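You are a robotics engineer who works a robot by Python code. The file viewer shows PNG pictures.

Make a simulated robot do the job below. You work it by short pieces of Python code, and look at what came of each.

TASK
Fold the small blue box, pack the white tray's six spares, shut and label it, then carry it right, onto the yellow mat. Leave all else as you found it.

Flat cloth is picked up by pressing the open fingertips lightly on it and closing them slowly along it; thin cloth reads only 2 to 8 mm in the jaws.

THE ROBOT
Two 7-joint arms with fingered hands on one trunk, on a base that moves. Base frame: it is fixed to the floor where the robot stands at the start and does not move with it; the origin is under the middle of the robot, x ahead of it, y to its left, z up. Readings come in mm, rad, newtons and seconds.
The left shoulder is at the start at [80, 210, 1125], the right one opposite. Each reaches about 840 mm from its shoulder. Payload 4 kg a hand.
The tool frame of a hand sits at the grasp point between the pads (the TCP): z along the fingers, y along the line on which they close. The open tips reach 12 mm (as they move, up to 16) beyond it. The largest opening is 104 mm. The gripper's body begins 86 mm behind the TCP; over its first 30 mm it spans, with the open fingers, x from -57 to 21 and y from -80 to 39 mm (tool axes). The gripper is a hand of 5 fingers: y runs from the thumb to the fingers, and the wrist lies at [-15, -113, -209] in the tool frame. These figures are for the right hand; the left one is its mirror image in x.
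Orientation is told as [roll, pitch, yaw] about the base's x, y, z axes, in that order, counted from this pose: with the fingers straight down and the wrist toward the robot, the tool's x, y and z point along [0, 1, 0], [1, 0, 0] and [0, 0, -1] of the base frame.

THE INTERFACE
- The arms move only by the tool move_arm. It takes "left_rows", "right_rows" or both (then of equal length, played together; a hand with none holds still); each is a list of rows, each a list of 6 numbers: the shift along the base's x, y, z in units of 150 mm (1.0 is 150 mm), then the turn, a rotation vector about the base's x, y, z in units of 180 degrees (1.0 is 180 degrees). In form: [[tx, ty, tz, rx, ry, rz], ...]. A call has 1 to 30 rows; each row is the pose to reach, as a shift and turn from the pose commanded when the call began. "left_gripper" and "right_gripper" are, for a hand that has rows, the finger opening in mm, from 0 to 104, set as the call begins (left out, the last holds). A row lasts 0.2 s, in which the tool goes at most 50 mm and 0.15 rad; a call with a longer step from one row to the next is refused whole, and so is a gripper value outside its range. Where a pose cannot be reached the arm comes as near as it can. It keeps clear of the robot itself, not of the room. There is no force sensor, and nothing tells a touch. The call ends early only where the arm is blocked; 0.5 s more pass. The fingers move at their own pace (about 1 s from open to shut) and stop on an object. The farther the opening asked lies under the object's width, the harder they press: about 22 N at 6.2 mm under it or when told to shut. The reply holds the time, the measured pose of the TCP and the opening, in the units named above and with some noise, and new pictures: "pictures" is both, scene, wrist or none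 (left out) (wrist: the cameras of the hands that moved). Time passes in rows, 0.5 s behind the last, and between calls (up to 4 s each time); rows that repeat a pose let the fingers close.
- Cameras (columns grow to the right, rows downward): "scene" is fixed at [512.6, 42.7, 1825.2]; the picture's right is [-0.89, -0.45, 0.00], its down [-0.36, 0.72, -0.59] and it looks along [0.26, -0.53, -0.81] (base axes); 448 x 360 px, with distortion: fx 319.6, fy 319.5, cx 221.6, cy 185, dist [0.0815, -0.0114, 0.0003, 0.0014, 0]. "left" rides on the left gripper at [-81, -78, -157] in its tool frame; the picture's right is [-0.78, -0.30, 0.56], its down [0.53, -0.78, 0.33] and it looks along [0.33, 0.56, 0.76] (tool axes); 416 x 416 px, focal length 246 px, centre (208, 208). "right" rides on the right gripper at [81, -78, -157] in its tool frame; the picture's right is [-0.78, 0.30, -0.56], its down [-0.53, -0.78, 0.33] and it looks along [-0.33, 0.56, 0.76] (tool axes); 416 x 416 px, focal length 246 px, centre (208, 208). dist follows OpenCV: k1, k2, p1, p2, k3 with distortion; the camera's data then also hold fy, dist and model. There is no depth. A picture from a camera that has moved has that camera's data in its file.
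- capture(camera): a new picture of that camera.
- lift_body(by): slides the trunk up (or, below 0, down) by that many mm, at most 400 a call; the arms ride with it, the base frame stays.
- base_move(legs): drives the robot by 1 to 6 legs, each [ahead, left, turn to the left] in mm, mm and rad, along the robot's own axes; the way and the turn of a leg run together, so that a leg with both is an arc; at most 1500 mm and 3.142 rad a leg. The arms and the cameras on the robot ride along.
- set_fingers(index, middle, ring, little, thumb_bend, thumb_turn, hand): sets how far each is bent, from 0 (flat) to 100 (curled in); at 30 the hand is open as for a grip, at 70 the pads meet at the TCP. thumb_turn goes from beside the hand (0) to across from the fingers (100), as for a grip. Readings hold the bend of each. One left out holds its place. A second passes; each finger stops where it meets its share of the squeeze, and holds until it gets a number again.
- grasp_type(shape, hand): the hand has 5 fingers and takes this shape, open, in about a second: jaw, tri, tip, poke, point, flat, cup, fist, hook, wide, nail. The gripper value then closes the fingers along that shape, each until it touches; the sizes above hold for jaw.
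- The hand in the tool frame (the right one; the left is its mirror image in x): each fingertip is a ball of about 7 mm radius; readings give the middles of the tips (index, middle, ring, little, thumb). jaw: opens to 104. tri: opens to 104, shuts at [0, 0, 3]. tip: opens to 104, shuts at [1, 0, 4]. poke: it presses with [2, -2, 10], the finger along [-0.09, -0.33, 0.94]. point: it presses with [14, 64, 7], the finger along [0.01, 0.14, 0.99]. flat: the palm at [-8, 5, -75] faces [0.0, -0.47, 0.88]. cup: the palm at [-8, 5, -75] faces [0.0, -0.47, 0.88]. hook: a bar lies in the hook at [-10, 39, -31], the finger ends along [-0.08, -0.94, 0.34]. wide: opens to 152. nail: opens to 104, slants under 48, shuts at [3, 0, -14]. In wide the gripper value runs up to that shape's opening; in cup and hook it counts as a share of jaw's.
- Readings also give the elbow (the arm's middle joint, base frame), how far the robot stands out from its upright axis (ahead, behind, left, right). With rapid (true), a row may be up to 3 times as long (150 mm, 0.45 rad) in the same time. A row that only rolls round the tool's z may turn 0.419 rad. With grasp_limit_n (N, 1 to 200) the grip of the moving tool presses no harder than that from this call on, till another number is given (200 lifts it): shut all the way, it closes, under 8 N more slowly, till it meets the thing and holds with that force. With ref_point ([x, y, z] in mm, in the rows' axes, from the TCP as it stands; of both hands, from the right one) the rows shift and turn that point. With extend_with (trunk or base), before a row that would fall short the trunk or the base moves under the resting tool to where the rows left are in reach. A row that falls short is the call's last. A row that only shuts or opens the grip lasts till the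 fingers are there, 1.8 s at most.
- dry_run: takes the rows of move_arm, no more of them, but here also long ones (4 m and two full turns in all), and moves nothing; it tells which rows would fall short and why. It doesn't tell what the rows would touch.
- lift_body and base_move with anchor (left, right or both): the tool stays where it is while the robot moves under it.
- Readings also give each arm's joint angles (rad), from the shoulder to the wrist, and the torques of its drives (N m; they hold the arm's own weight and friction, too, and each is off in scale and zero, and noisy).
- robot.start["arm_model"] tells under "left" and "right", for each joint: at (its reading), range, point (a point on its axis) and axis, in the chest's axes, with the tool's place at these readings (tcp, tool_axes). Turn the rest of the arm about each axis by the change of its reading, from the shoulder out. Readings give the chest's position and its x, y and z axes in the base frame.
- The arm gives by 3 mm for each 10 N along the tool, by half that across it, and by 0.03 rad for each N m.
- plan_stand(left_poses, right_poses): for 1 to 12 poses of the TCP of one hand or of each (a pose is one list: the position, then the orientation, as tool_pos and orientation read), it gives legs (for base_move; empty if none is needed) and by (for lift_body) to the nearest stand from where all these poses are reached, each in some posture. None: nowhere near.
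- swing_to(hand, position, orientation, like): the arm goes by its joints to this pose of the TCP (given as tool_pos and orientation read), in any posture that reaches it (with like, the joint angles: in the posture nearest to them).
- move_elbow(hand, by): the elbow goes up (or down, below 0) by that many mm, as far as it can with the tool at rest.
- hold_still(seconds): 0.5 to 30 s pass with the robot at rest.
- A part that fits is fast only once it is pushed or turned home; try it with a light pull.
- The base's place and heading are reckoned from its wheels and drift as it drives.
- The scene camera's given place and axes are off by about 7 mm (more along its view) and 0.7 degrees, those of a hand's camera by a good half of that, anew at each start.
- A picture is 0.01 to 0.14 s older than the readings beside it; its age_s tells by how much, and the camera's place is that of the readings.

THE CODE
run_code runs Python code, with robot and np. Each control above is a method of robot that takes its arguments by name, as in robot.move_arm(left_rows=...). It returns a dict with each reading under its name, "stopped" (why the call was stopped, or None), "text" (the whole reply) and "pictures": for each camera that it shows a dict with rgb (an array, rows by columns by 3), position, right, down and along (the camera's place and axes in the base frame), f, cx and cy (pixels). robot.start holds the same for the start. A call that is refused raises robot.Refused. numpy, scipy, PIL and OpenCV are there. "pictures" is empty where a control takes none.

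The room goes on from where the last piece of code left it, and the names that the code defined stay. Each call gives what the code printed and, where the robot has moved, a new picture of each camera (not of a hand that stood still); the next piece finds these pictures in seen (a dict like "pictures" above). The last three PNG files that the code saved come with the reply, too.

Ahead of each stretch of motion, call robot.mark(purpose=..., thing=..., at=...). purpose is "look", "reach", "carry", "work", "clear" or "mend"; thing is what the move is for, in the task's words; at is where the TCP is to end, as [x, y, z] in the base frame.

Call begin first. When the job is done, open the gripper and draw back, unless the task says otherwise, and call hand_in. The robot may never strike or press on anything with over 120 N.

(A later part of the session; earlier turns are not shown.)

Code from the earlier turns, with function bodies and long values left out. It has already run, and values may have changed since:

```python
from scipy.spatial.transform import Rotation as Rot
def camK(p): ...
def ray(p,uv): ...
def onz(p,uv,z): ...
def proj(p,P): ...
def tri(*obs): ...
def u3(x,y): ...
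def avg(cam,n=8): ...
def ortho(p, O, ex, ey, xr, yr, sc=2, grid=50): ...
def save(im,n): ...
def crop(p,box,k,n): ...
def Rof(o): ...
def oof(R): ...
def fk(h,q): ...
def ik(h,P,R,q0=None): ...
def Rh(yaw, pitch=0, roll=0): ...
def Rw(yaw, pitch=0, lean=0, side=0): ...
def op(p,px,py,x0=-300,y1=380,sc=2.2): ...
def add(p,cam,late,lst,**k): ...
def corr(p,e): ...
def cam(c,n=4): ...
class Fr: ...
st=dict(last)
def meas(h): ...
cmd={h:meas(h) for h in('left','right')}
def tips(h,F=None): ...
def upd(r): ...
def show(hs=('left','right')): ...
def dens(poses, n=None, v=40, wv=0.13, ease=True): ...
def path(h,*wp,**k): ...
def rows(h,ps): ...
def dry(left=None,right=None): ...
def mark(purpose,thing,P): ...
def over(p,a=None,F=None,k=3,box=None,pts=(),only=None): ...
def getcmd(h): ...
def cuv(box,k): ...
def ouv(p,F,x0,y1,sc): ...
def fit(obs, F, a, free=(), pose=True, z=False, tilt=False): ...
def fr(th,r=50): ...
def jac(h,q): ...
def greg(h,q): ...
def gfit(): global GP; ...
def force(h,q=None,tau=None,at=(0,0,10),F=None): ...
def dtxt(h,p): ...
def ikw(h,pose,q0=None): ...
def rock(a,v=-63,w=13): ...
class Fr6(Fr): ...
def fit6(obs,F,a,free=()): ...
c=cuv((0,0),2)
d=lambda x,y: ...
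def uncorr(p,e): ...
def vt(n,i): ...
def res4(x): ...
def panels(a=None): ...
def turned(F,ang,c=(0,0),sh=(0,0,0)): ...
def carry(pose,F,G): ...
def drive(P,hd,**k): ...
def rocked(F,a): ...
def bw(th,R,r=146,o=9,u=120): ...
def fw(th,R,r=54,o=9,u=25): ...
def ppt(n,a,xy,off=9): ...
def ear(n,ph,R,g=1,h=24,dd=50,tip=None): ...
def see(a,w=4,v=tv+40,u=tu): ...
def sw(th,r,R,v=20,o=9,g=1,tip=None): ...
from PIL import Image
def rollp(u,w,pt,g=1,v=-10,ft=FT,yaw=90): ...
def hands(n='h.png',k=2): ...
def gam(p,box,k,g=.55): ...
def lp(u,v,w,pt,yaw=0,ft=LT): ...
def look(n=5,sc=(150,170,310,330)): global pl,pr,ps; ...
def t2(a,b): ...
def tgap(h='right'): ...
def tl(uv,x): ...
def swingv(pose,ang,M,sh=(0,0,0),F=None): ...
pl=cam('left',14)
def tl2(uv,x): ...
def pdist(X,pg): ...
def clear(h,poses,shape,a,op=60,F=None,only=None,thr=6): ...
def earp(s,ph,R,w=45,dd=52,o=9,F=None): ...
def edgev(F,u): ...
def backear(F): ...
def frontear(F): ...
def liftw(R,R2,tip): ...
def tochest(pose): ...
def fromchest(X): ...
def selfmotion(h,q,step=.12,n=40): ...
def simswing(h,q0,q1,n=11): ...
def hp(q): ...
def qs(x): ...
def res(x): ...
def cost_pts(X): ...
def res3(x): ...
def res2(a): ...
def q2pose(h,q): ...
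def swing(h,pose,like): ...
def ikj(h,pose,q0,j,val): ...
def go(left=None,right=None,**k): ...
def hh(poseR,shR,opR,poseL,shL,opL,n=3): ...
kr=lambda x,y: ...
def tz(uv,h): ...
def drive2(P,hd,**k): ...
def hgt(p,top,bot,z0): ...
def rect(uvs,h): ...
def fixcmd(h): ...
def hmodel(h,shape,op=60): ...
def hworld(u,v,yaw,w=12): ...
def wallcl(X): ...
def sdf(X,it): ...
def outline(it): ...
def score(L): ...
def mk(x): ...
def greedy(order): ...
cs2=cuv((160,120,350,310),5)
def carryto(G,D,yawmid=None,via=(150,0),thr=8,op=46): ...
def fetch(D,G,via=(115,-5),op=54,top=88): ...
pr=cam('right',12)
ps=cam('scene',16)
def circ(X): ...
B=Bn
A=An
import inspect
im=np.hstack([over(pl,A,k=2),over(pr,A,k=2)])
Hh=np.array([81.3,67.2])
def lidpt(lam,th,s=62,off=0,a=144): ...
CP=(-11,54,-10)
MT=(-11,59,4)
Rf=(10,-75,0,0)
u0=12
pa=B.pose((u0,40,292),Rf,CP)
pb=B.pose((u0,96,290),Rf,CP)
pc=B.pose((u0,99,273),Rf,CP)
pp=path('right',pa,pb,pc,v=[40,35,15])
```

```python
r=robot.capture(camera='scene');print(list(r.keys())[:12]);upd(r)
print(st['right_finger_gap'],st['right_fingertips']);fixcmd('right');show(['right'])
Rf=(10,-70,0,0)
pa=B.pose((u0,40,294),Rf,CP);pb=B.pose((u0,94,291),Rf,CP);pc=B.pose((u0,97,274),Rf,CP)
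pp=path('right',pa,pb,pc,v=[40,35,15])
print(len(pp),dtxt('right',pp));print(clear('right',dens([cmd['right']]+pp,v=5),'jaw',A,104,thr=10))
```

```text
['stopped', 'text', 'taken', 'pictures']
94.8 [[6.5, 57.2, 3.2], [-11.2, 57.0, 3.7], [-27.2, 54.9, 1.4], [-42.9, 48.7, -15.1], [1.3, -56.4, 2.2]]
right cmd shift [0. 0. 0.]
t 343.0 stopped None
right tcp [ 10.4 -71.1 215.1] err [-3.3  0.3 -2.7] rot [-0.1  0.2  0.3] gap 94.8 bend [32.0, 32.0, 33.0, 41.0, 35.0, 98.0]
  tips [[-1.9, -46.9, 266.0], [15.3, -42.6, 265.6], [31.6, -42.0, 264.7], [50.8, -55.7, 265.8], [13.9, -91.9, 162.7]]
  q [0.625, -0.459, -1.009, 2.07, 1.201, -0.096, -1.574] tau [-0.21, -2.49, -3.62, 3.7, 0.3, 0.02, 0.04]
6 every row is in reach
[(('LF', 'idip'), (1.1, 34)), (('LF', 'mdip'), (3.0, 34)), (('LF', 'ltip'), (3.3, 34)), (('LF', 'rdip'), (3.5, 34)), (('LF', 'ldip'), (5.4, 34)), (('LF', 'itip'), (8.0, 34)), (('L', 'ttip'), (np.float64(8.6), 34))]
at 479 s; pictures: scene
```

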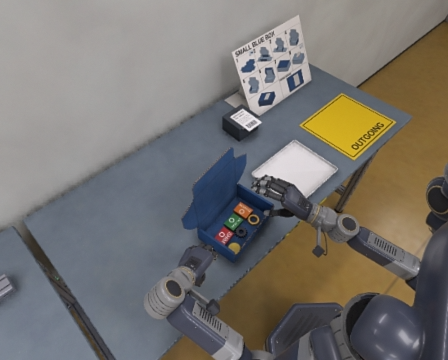

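```python
cmd['right']=(cmd['right'][0]-np.array([-.3,.7,2.8]),cmd['right'][1])
pp=path('right',pa,pb,pc,v=[40,35,15])
mark('reach',"box lid's front flap",pc[0]);go(right=pp,rg=104);show(['right']);print(force('right'))
look(4,(160,120,350,310))
im=np.hstack([over(pl,A,k=2,only=['L','LF']),over(pr,A,k=2,only=['L','LF'])]);Image.fromarray(im).save('h.png')
```

```text
t 481.4 stopped None
right tcp [  2.3  87.4 219.6] err [-0.4  1.2 -0.2] rot [-0.  -0.1  0.4] gap 95.8 bend [28.0, 30.0, 30.0, 30.0, 34.0, 97.0]
  tips [[-8.1, 108.6, 279.0], [9.6, 113.2, 274.2], [25.2, 112.1, 277.2], [44.2, 96.9, 279.4], [5.5, 69.3, 163.4]]
  q [1.813, -0.546, -1.946, 1.541, 1.667, -0.237, -2.131] tau [0.0, -9.52, -4.37, 1.77, 0.0, -0.25, 0.06]
[-6.1 19.9 -1.7]
at 482 s; pictures: scene, right, s.png, h.png
```

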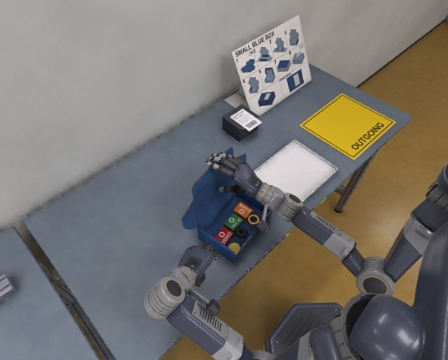

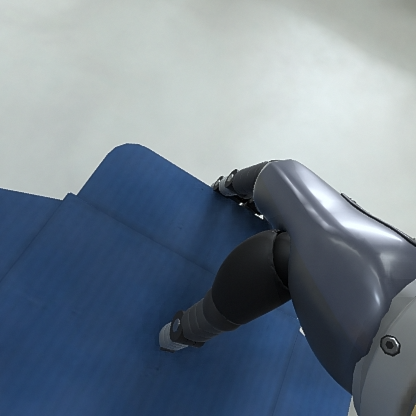

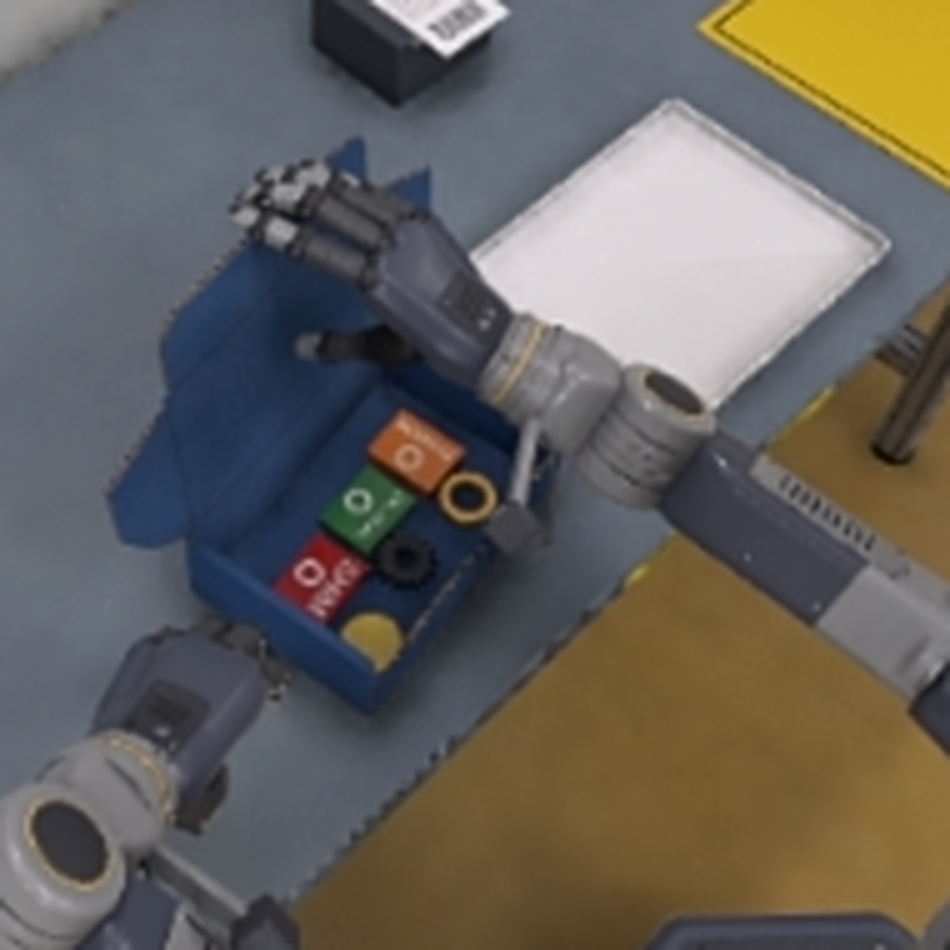

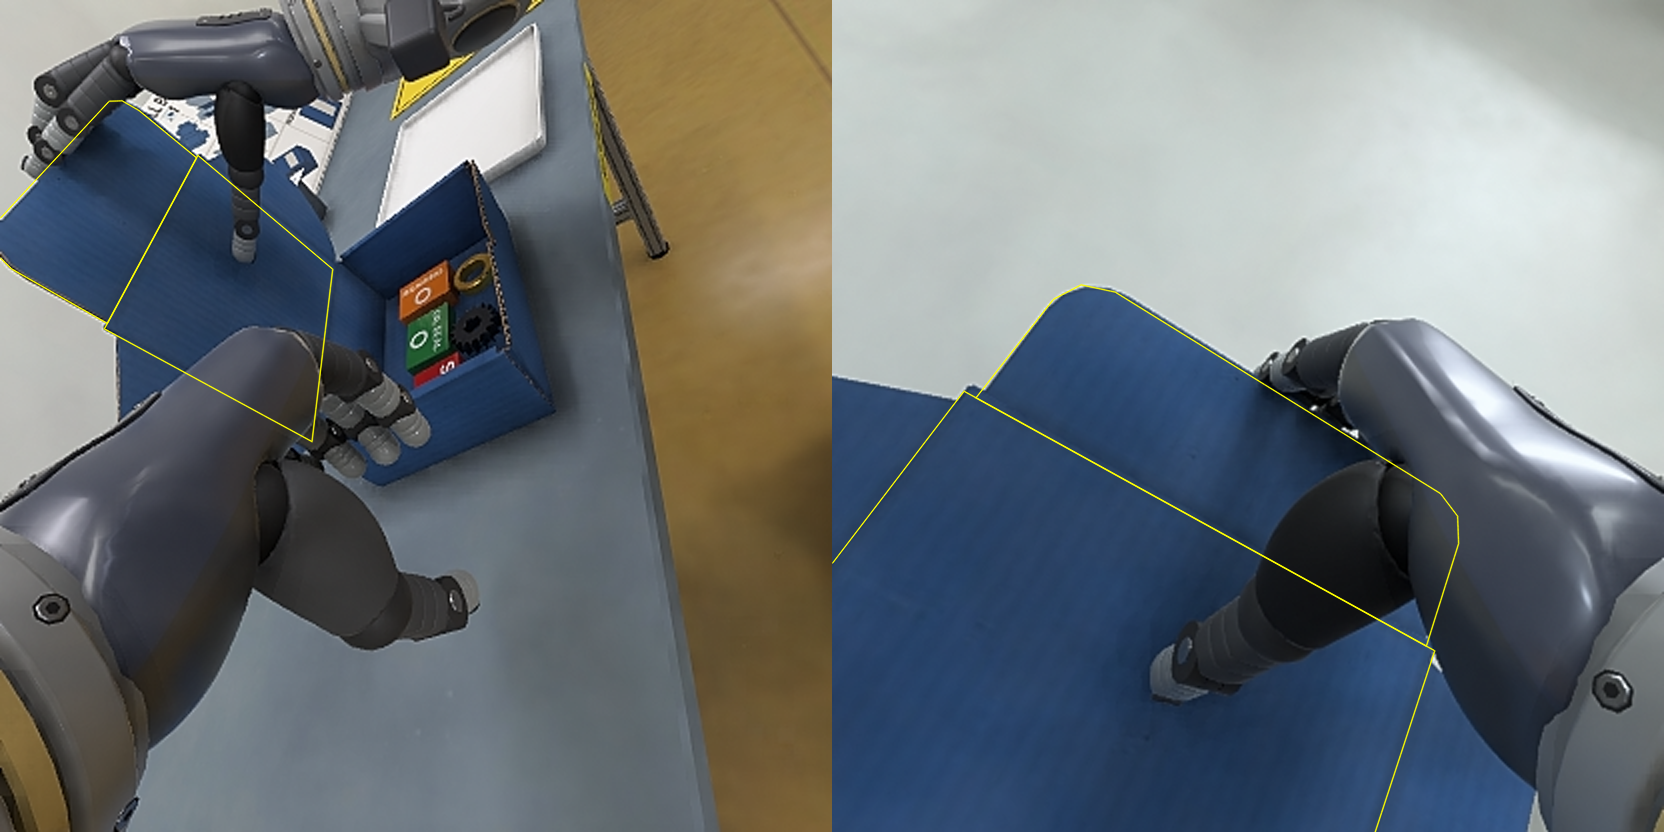

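```python
W=[]
for lam,th,pt,dw in[(0,1,-71,-1),(5,4,-73,-2.5),(5,22,-75,-1),(5,45,-75,-1)]:
    e=lidpt(lam,th);W.append(B.pose((u0,e[0],e[1]+dw),(10,pt,0,0),CP))
pp=path('right',*W,v=12);print(len(pp),dtxt('right',pp))
mark('work',"box lid's front flap",W[-1][0]);go(right=pp);show(['right']);print(force('right'),st['right_elbow'] if 'right_elbow' in st else list(st.keys()))
look(4,(160,120,350,310))
a2={**A,'L':11,'LF':45}
im=np.hstack([over(pl,a2,k=2,only=['L','LF','base']),over(pr,a2,k=2,only=['L','LF'])]);Image.fromarray(im).save('h.png')
```

```text
7 every row is in reach
t 483.7 stopped None
right tcp [ -0.9  10.7 204.5] err [-2.8 -4.4  9.8] rot [-0.  -1.2  0.8] gap 95.7 bend [28.0, 30.0, 29.0, 27.0, 34.0, 97.0]
  tips [[-9.8, 23.6, 266.6], [7.3, 30.7, 261.3], [22.6, 30.3, 264.3], [42.6, 12.8, 267.6], [1.3, -1.3, 146.7]]
  q [1.337, -0.583, -1.41, 1.665, 2.042, -0.482, -2.566] tau [0.79, -4.57, 1.53, -2.97, -1.66, 3.37, -0.15]
[ -3.5  16.8 -17.6] [203.9, -401.2, 949.4]
at 485 s; pictures: scene, right, s.png, h.png
```

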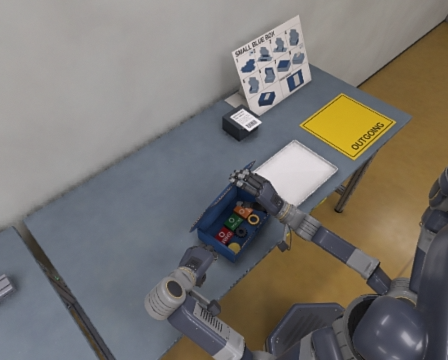

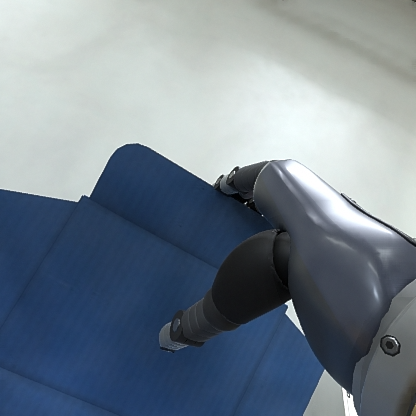

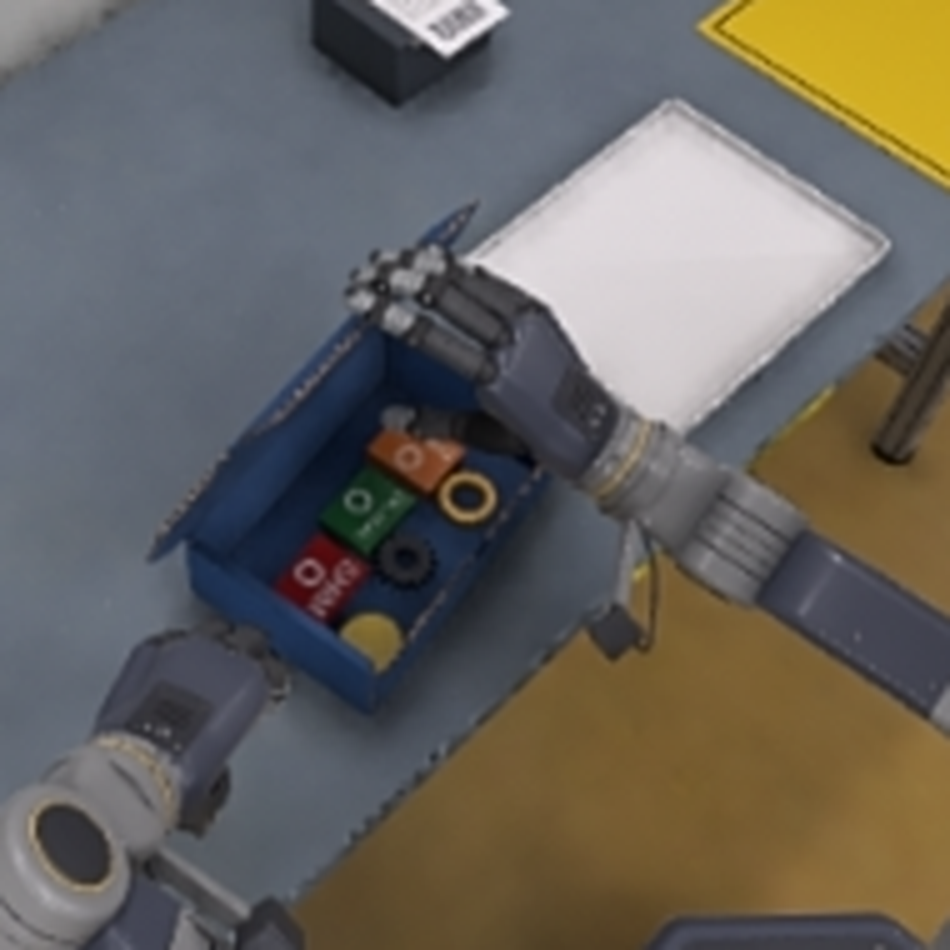

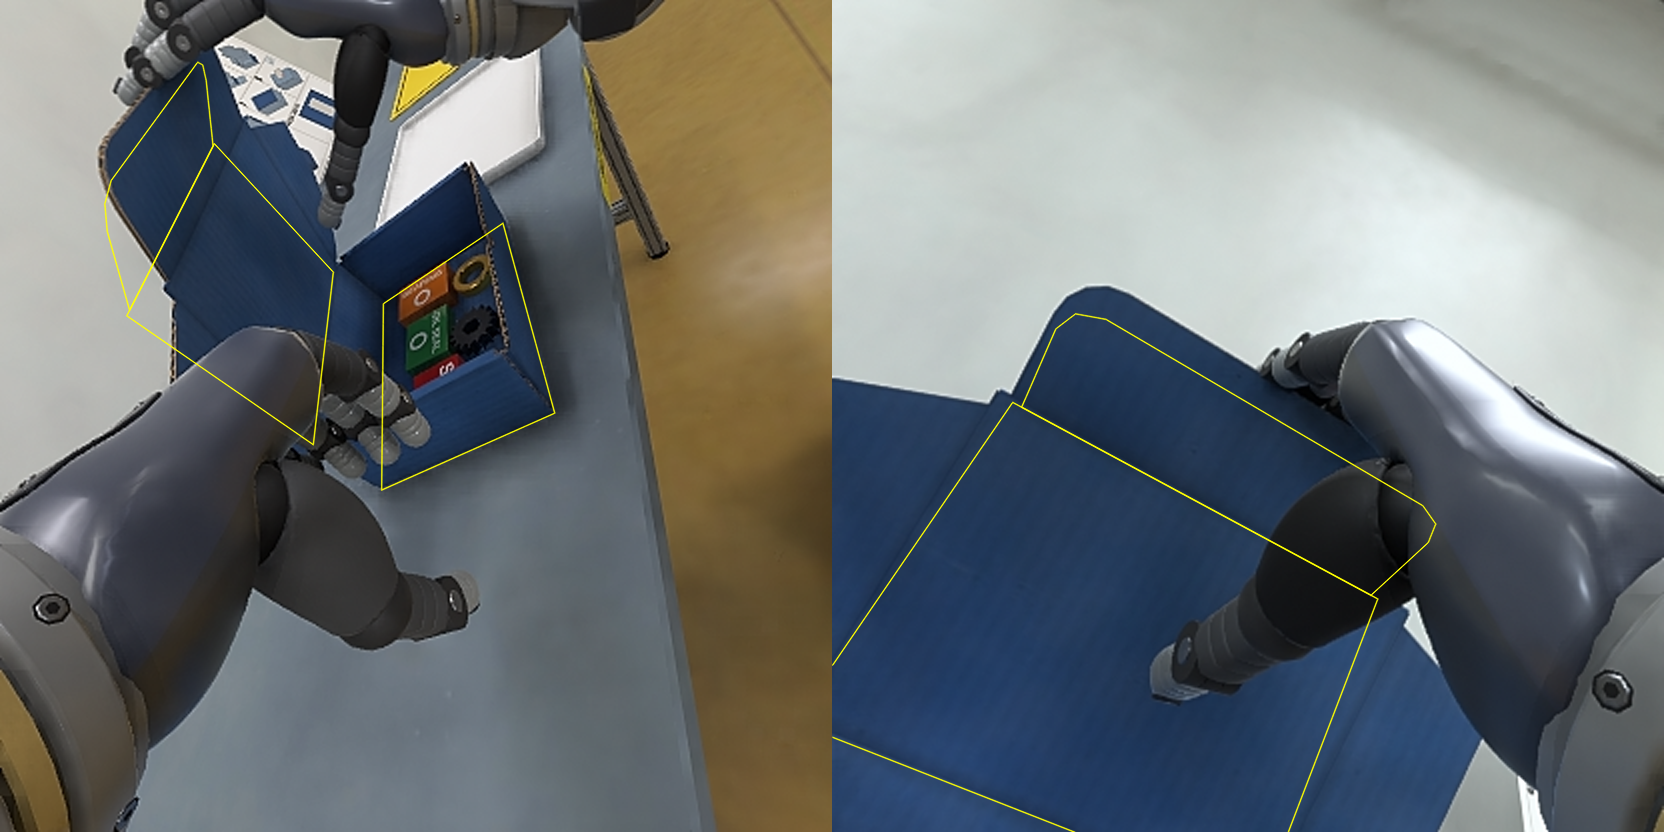

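```python
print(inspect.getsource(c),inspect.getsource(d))
obs=[(pl,'L',3,c(165,292)),(pl,'L',2,c(243,121)),(pl,'LR',5,c(287,123)),(pl,'LF',(4,5),c(135,100)),(pl,'LF',(0,7),c(135,235)),
(pr,'L',3,d(1000,391)),(pr,'LF',(4,5),d(1140,297)),(pr,'LF',(4,5),d(1250,366)),(pr,'LF',(0,7),d(1033,350))]
_,a2=fit(obs,B,{**A,'L':20,'LF':8},free=('L','LF','LR','K'),pose=False)
im=np.hstack([over(pl,a2,k=2,only=['L','LF','base','K','LR']),over(pr,a2,k=2,only=['L','LF','K'])]);Image.fromarray(im).save('h.png')
print(panels(a2)['LF'].round(1))
for h in ['left','right']:
    print([ (j['range']) for j in robot.start['arm_model'][h]['joints']] if 'joints' in robot.start['arm_model'][h] else robot.start['arm_model'][h].keys())
```

```text
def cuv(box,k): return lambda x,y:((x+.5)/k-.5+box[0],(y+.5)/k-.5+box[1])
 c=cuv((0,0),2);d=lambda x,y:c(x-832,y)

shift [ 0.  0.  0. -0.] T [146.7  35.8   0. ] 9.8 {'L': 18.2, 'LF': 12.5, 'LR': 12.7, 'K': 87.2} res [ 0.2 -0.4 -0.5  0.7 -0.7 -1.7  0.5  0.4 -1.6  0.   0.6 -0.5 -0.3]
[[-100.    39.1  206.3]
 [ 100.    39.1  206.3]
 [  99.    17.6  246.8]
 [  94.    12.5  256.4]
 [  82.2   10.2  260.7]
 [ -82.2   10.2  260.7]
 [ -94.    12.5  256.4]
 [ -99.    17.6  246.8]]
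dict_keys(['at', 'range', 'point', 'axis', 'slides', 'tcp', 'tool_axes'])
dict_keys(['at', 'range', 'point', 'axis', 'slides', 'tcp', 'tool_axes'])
at 485 s; pictures: h.png
```

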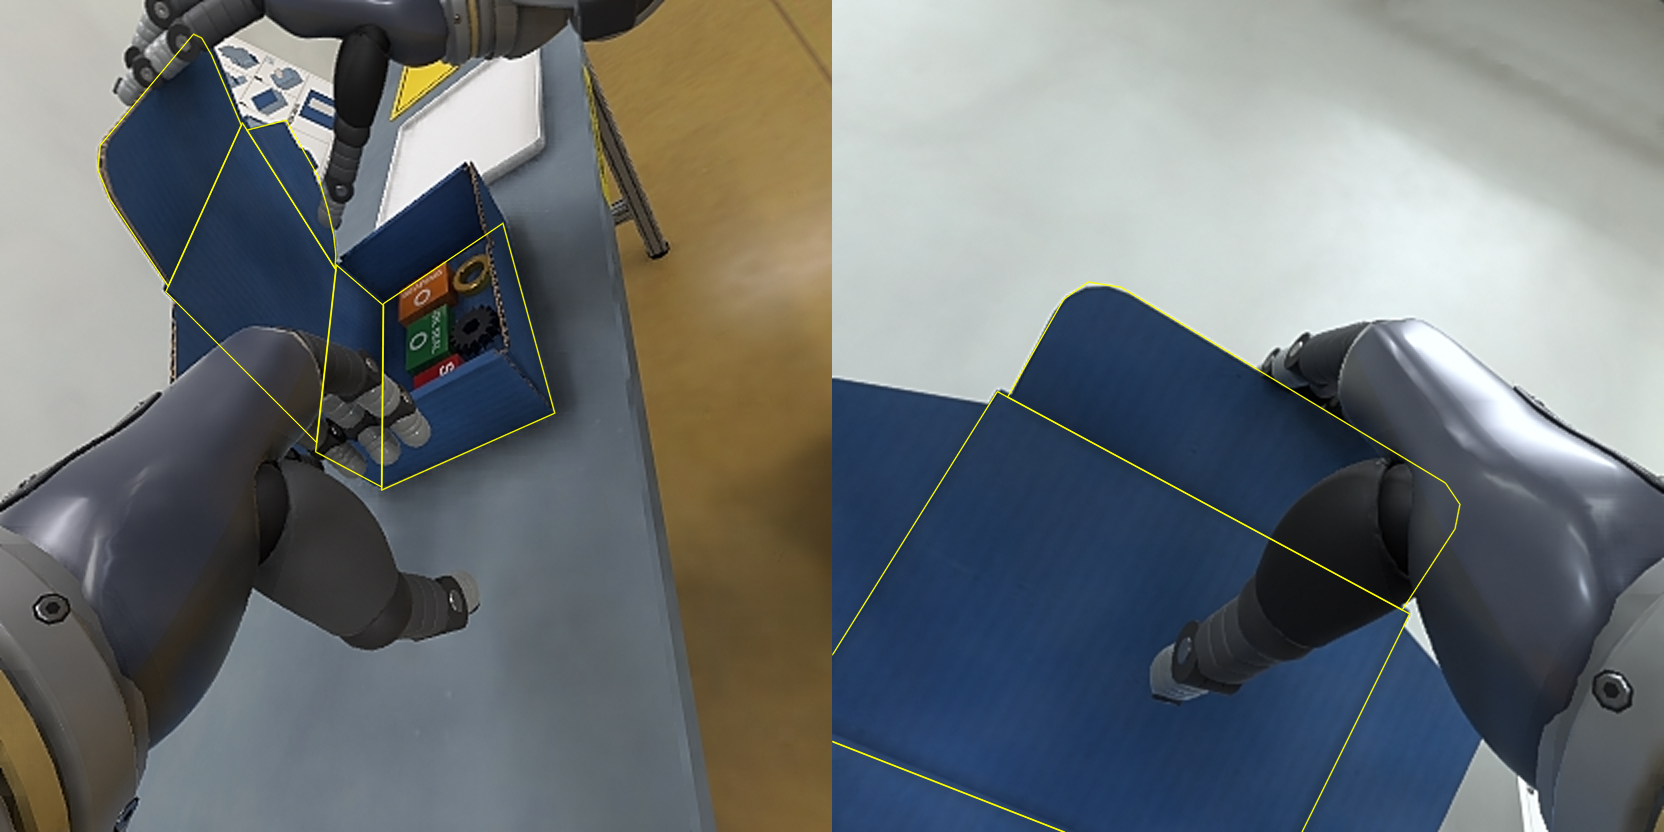

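```python
P,R=cmd['right'];dv=B.ev*1.5-B.ew*5
pp=path('right',(P+dv,R),v=3)
mark('work',"box lid's front flap",pp[-1][0]);go(right=pp);show(['right']);print(force('right'))
look(3,(160,120,350,310))
```

```text
t 486.4 stopped None
right tcp [ -0.2  15.1 192.6] err [-2.1 -1.5  2.9] rot [-0.1 -0.1  0.6] gap 95.8 bend [35.0, 30.0, 31.0, 38.0, 34.0, 97.0]
  tips [[-9.9, 31.0, 240.0], [7.8, 36.1, 249.1], [24.4, 34.9, 250.0], [42.6, 21.7, 244.7], [2.3, 2.0, 135.0]]
  q [1.349, -0.585, -1.405, 1.642, 2.042, -0.487, -2.573] tau [0.5, -7.64, -3.31, 1.36, 0.04, 0.0, -0.06]
[-5.5 19.5 -2.3]
at 488 s; pictures: scene, right, h.png, s.png
```

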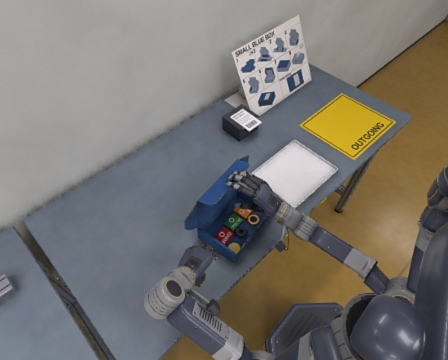

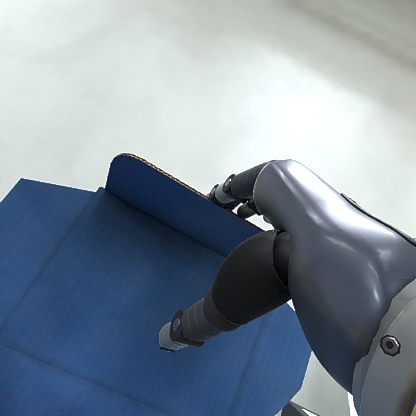

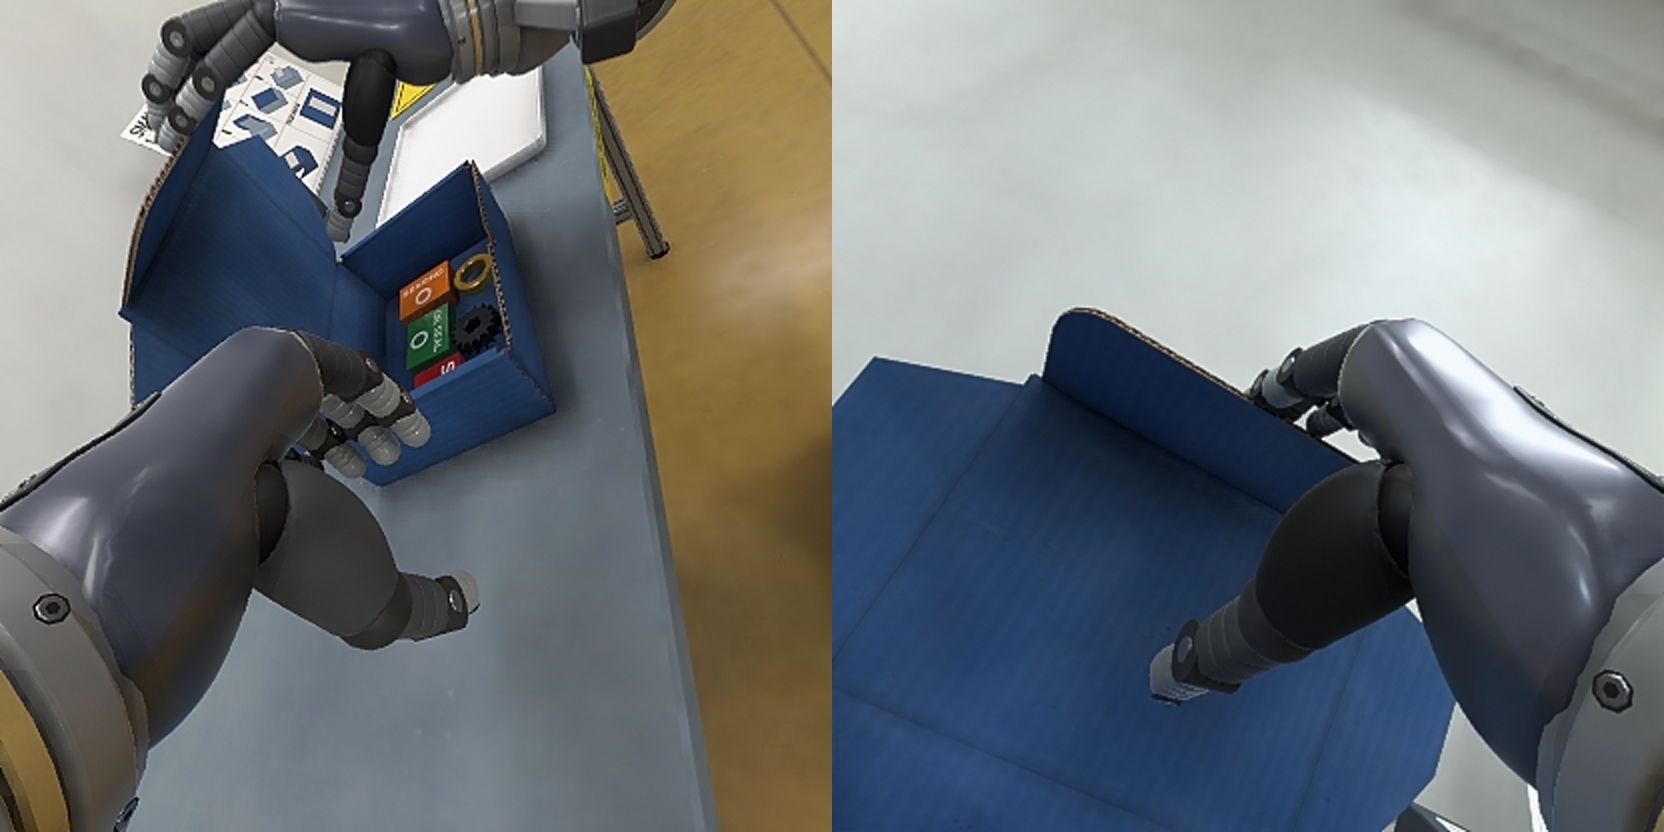

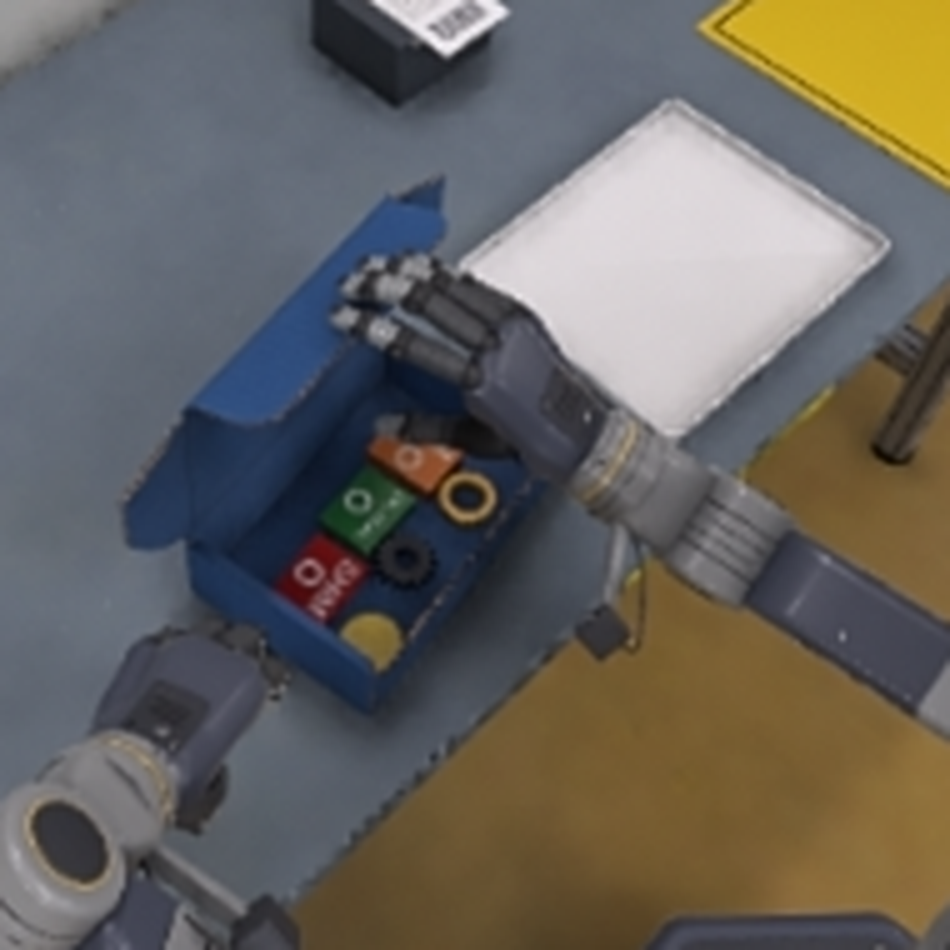

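```python
obs=[(pl,'L',3,c(121,315)),(pl,'L',2,c(214,142)),(pl,'LR',5,c(257,135)),(pl,'LF',(4,5),c(163,180)),
(pr,'L',3,d(1033,375)),(pr,'LL',5,d(875,357)),(pr,'LF',(4,5),d(1140,331)),(pr,'LF',(4,5),d(1230,386)),(pr,'LF',(0,7),d(1047,350))]
_,a2=fit(obs,B,{**A,'L':5,'LF':60},free=('L','LF','LR','K','LL'),pose=False)
im=np.hstack([over(pl,a2,k=2,only=['L','LF','base','K','LR']),over(pr,a2,k=2,only=['L','LF','K','LL'])]);Image.fromarray(im).save('h.png')
print(panels(a2)['LF'].round(1))
print(robot.start['arm_model']['right']['range'])
```

```text
shift [ 0.  0.  0. -0.] T [146.7  35.8   0. ] 9.8 {'L': 5.9, 'LF': 66.0, 'LR': 8.7, 'K': 86.9, 'LL': -9.6} res [-0.2  0.2 -2.1  0.4 -0.6 -0.6 -0.5 -3.7 -1.7 -0.8  1.2  0.4 -0.3  2.4]
[[-100.    70.9  211.3]
 [ 100.    70.9  211.3]
 [  99.    28.2  227.9]
 [  94.    18.   231.8]
 [  82.2   13.4  233.6]
 [ -82.2   13.4  233.6]
 [ -94.    18.   231.8]
 [ -99.    28.2  227.9]]
[[-1.8675, 1.8675], [-1.15192, 2.16421], [-2.56563, 2.56563], [0.03491, 2.56563], [-2.86234, 2.86234], [-2.00713, 2.00713], [-3.00197, 3.00197]]
at 488 s; pictures: h.png
```

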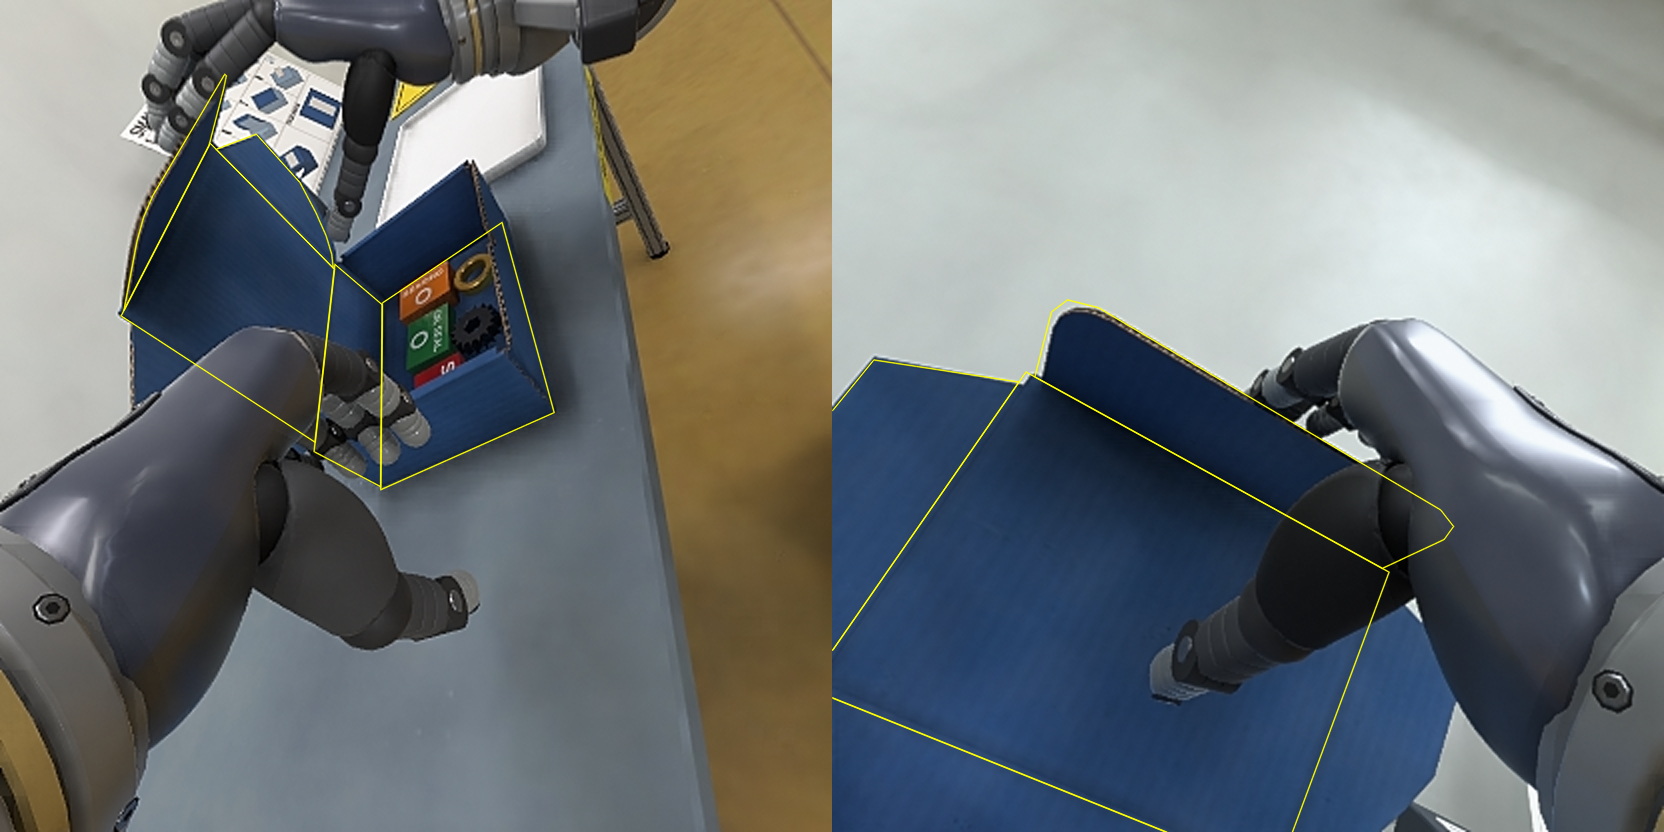

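```python
Hh=np.array([78.,67.4]);IT=np.array(st['right_fingertips'][0]);print(IT,st['right_fingertips'])
W=[]
for lam,th,pt in[(4,85,-73),(5,105,-70)]:
    e=lidpt(lam,th,47,8.3);W.append(B.pose((-8,e[0],e[1]),(10,pt,0,0),IT))
pp=path('right',*W,v=12);print(len(pp),dtxt('right',pp),clear('right',pp[-1:],'jaw',{**a2,'LF':105},104,thr=12))
mark('work',"box lid's front flap",W[-1][0]);go(right=pp);show(['right']);print(force('right'))
look(3,(160,120,350,310))
```

```text
[ 6.6 50.3  4.6] [[6.6, 50.3, 4.6], [-11.8, 59.5, 4.0], [-27.9, 59.3, -0.3], [-43.4, 49.9, -14.7], [0.1, -59.1, 1.9]]
4 every row is in reach [(('LF', 'mtip'), (np.float64(6.1), 0)), (('LF', 'itip'), (np.float64(7.0), 0)), (('LF', 'rtip'), (np.float64(7.7), 0))]
t 491.1 stopped None
right tcp [ -0.1  -2.  158.6] err [-2.3 -0.4  1.7] rot [ 0.1 -0.4  0.6] gap 96.1 bend [33.0, 30.0, 30.0, 31.0, 34.0, 97.0]
  tips [[-8.8, 17.9, 209.3], [7.3, 23.4, 213.3], [23.1, 22.4, 213.9], [41.9, 6.9, 218.0], [3.0, -19.8, 102.3]]
  q [1.213, -0.572, -1.279, 1.662, 2.053, -0.45, -2.569] tau [0.61, -6.26, -3.65, 2.03, 0.07, 0.06, 0.02]
[-6.1 22.4 -3.2]
at 492 s; pictures: scene, right, h.png, s.png
```

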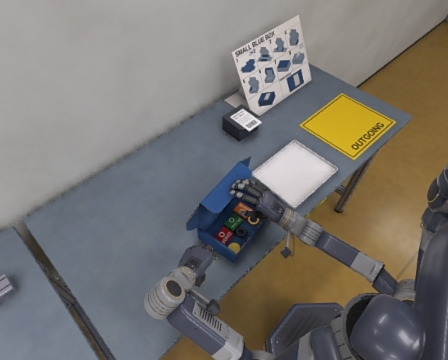

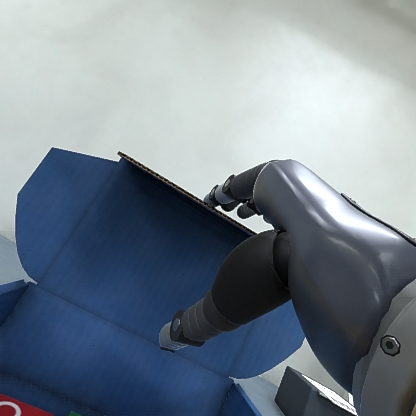

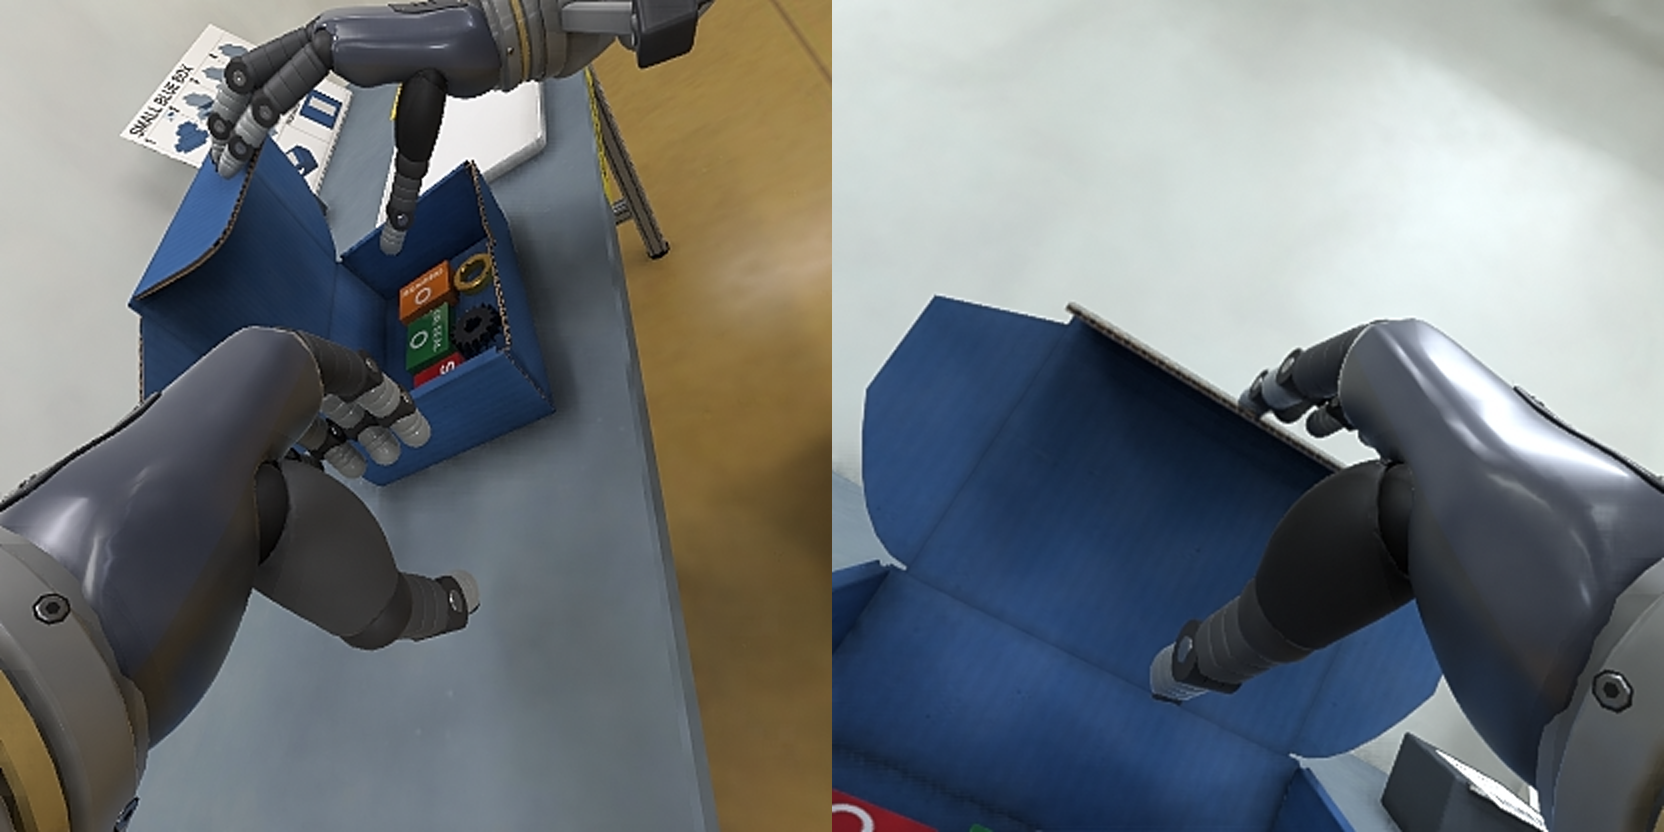

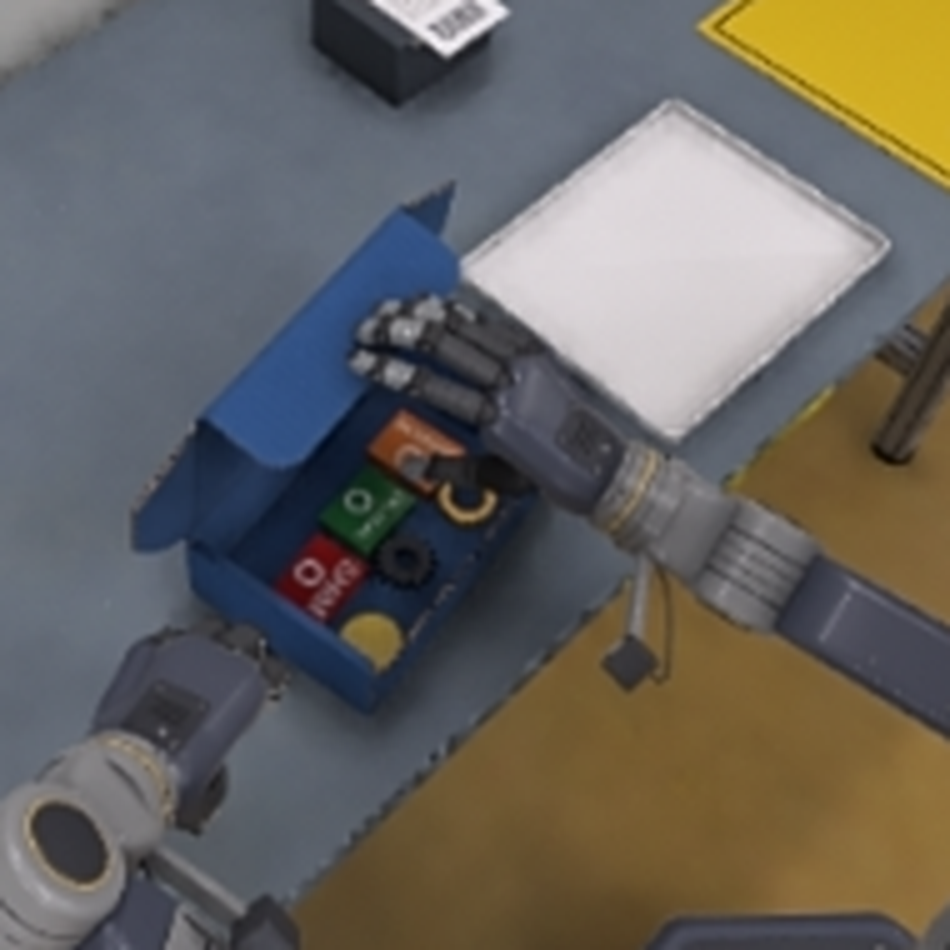

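```python
obs=[(pl,'L',3,c(130,304)),(pl,'L',2,c(217,136)),(pl,'LF',(4,5),c(240,195)),(pl,'LF',(0,7),c(165,285)),
(pr,'LL',5,d(935,296)),(pr,'LL',4,d(868,388)),(pr,'LF',(4,5),d(1140,345)),(pr,'LF',(4,5),d(1300,445)),(ps,'L',3,cs2(197,421)),(ps,'L',2,cs2(400,207)),(ps,'LF',(4,5),cs2(335,420))]
_,a2=fit(obs,B,{**A,'L':8,'LF':95},free=('L','LF','K','LL'),pose=False)
print(panels(a2)['LF'].round(1))
```

```text
shift [ 0.  0.  0. -0.] T [146.7  35.8   0. ] 9.8 {'L': 8.1, 'LF': 98.0, 'K': 87.2, 'LL': -7.9} res [-1.1  1.3 -0.8 -0.4  2.1  0.3  0.   0.4 -0.6  1.   0.2 -1.4 -0.1  1.4 -0.1  0.2  1. ]
[[-100.    64.1  210.9]
 [ 100.    64.1  210.9]
 [  99.    19.5  200.3]
 [  94.     9.   197.8]
 [  82.2    4.1  196.6]
 [ -82.2    4.1  196.6]
 [ -94.     9.   197.8]
 [ -99.    19.5  200.3]]
at 492 s; pictures: none, as the robot has not moved
```

```python
G={'right':1,'left':-1}
def Rg(h,gam_,dl,roll=0):
    g=G[h];ga,de=np.radians([gam_,dl]);z=np.array([-g*np.cos(ga)*np.cos(de),np.sin(ga)*np.cos(de),-np.sin(de)]);y=np.array([g*np.sin(ga),np.cos(ga),0]);x=np.cross(y,z)
    M=np.array([B.eu,B.ev,B.ew]).T
    return M@np.array([x,y,z]).T@Rot.from_euler('z',g*roll,degrees=True).as_matrix()
def flp(h,lam,th,a,d_,n=0):
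    g=G[h];l,t=np.radians([lam,th]);ea=np.array([0,-np.sin(l),np.cos(l)]);ed=np.array([0,-np.cos(l),-np.sin(l)]);eu=np.array([g,0,0.])
    return np.r_[0,Hh]+104.5*eu+a*ea+d_*(np.cos(t)*eu+np.sin(t)*ed)+n*(np.sin(t)*eu-np.cos(t)*ed)
def itip(h,op): return np.array([6*G[h],op/2+7,3.7])
def tp(h,X,R,off): return (B.P(X)-R@np.array(off,float),R)
def AA(lam,th,lf=50): return {**A,'K':87,'L':lam+3,'LR':th,'LL':th,'LF':lf}
def seq(h,dl=45):
    S=[]
    R=Rg(h,5,dl);p=tp(h,flp(h,3,0,119,24),R,(6*G[h],0,3.7));S.append(('pre',(p[0]-R[:,2]*55,R),50,AA(3,0)));S.append(('pinch',p,50,AA(3,0)))
    for th in(30,55): S.append(('th%d'%th,tp(h,flp(h,3,th,119,24),Rg(h,th+5,dl),(6*G[h],0,3.7)),2,AA(3,th)))
    for lam,th,ga in[(3,75,50),(3,96,40),(25,96,35),(45,96,35),(60,96,35)]:
        S.append(('l%d/%d'%(lam,th),tp(h,flp(h,lam,th,119,24,8.2),Rg(h,ga,dl),itip(h,104)),104,AA(lam,th)))
    return S
for h in G:
    S=seq(h);print(h)
    print(robot.dry_run(**{h+'_rows':rows(h,[s[1] for s in S])})['text'].split('\n')[0][:400])
    for n,p,op,a in S:
        q,e,m=ik(h,*tochest(p),st[h+'_joint angles'])
        print(n,B.loc(p[0]).round(0),'wr',B.loc(p[0]+p[1]@[-15*G[h],-113,-209]).round(0),q.round(2),round(e,1),[(k,float(v[0])) for k,v in clear(h,[p],'jaw',a,op,thr=5)][:6])
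SR,SL=seq('right'),seq('left')
for r_,l_ in zip(SR,SL): print(r_[0],hh(r_[1],'jaw',r_[2],l_[1],'jaw',l_[2],1))
```

```text
right
right hand would fall short: row 1, 2, 3, 4 (row 1: joint 1 at its end (1 is at the shoulder); short by 108.0 mm and 0.733 rad; another posture of the arm reaches the last pose; with extend_with the robot looks for a place from which the rows are in reach)
pre [174.  68. 224.] wr [322. -59. 361.] [ 0.88  1.62 -1.7   1.39  2.1  -0.55  0.47] 0.1 []
pinch [135.  71. 185.] wr [283. -55. 322.] [ 0.79  1.61 -1.83  1.4   2.05 -0.39  0.56] 0.0 []
th30 [131.  56. 184.] wr [ 196. -128.  321.] [ 1.87 -1.06 -1.62  1.89  2.75  0.94 -3.  ] 48.4 [(('LR', 'rtip'), -3.3), (('LR', 'mtip'), -1.6), (('LR', 'ttip'), -0.4), (('LR', 'itip'), -0.0)]
th55 [122.  46. 184.] wr [ 103. -147.  321.] [ 1.87 -1.09 -1.74  1.8   2.28  0.89 -2.41] 0.0 [(('LR', 'rtip'), -3.0), (('LR', 'mtip'), -1.5), (('LR', 'ttip'), -0.4), (('LR', 'itip'), -0.1)]
l3/75 [ 78.   8. 184.] wr [  93. -186.  321.] [ 1.78 -0.85 -1.88  1.93  2.48  1.1  -2.4 ] 0.0 [(('LR', 'itip'), 0.2)]
l3/96 [ 77.  -3. 183.] wr [ 126. -191.  320.] [ 1.85 -0.82 -1.86  1.98  2.73  1.21 -2.65] 0.0 [(('LR', 'itip'), 0.1)]
l25/96 [ 82. -47. 163.] wr [ 147. -230.  300.] [ 1.7  -0.93 -1.55  2.12  2.86  1.21 -2.98] 0.1 [(('LR', 'itip'), 0.2)]
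l45/96 [ 82. -76. 132.] wr [ 147. -259.  270.] [ 1.53 -0.95 -1.39  2.17  2.86  1.11 -3.  ] 10.3 [(('LR', 'itip'), 0.2)]
l60/96 [ 82. -90. 104.] wr [ 147. -273.  241.] [ 0.95 -0.32 -1.22  2.16  2.86  1.06 -2.22] 17.7 [(('LR', 'itip'), 0.2)]
left
every row is in reach
pre [-174.   68.  224.] wr [-322.  -59.  361.] [ 0.94  0.88 -0.82  1.65  1.09 -1.27  0.7 ] 0.0 []
pinch [-135.   71.  185.] wr [-283.  -55.  322.] [ 0.81  0.74 -0.77  1.65  0.93 -1.23  0.68] 0.0 []
th30 [-131.   56.  184.] wr [-196. -128.  321.] [ 0.52  0.48 -0.61  1.95  0.14 -1.37  1.23] 0.0 [(('LL', 'rtip'), -3.3), (('LL', 'mtip'), -1.6), (('LL', 'ttip'), -0.4), (('LL', 'itip'), -0.0)]
th55 [-122.   46.  184.] wr [-103. -147.  321.] [-0.14  0.43 -0.19  1.93 -0.53 -1.56  1.57] 0.0 [(('LL', 'rtip'), -3.0), (('LL', 'mtip'), -1.5), (('LL', 'ttip'), -0.4), (('LL', 'itip'), -0.1)]
l3/75 [-78.   8. 184.] wr [ -93. -186.  321.] [-0.05  0.37 -0.4   2.04 -0.44 -1.58  1.55] 0.0 [(('LL', 'itip'), 0.2)]
l3/96 [-77.  -3. 183.] wr [-126. -191.  320.] [-0.17  0.3  -0.13  2.11 -0.28 -1.48  1.3 ] 0.0 [(('LL', 'itip'), 0.1)]
l25/96 [-82. -47. 163.] wr [-147. -230.  300.] [-0.06  0.1  -0.22  2.24 -0.2  -1.39  1.23] 0.0 [(('LL', 'itip'), 0.2)]
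l45/96 [-82. -76. 132.] wr [-147. -259.  270.] [ 0.54 -0.16 -0.82  2.28 -0.28 -1.21  1.17] 0.0 [(('LL', 'itip'), 0.2)]
l60/96 [-82. -90. 104.] wr [-147. -273.  241.] [ 0.34 -0.29 -0.6   2.26 -0.31 -1.05  1.17] 0.0 [(('LL', 'itip'), 0.2)]
pre [(323.3, 'ttip', 'ttip')]
pinch [(245.9, 'ttip', 'ttip')]
th30 [(210.1, 'cam', 'cam')]
th55 [(106.5, 'cam', 'cam')]
l3/75 [(47.6, 'ttip', 'ttip')]
l3/96 [(60.9, 'ttip', 'ttip')]
l25/96 [(77.7, 'ttip', 'ttip')]
l45/96 [(77.7, 'ttip', 'ttip')]
l60/96 [(77.7, 'ttip', 'ttip')]
at 496 s; pictures: scene
```

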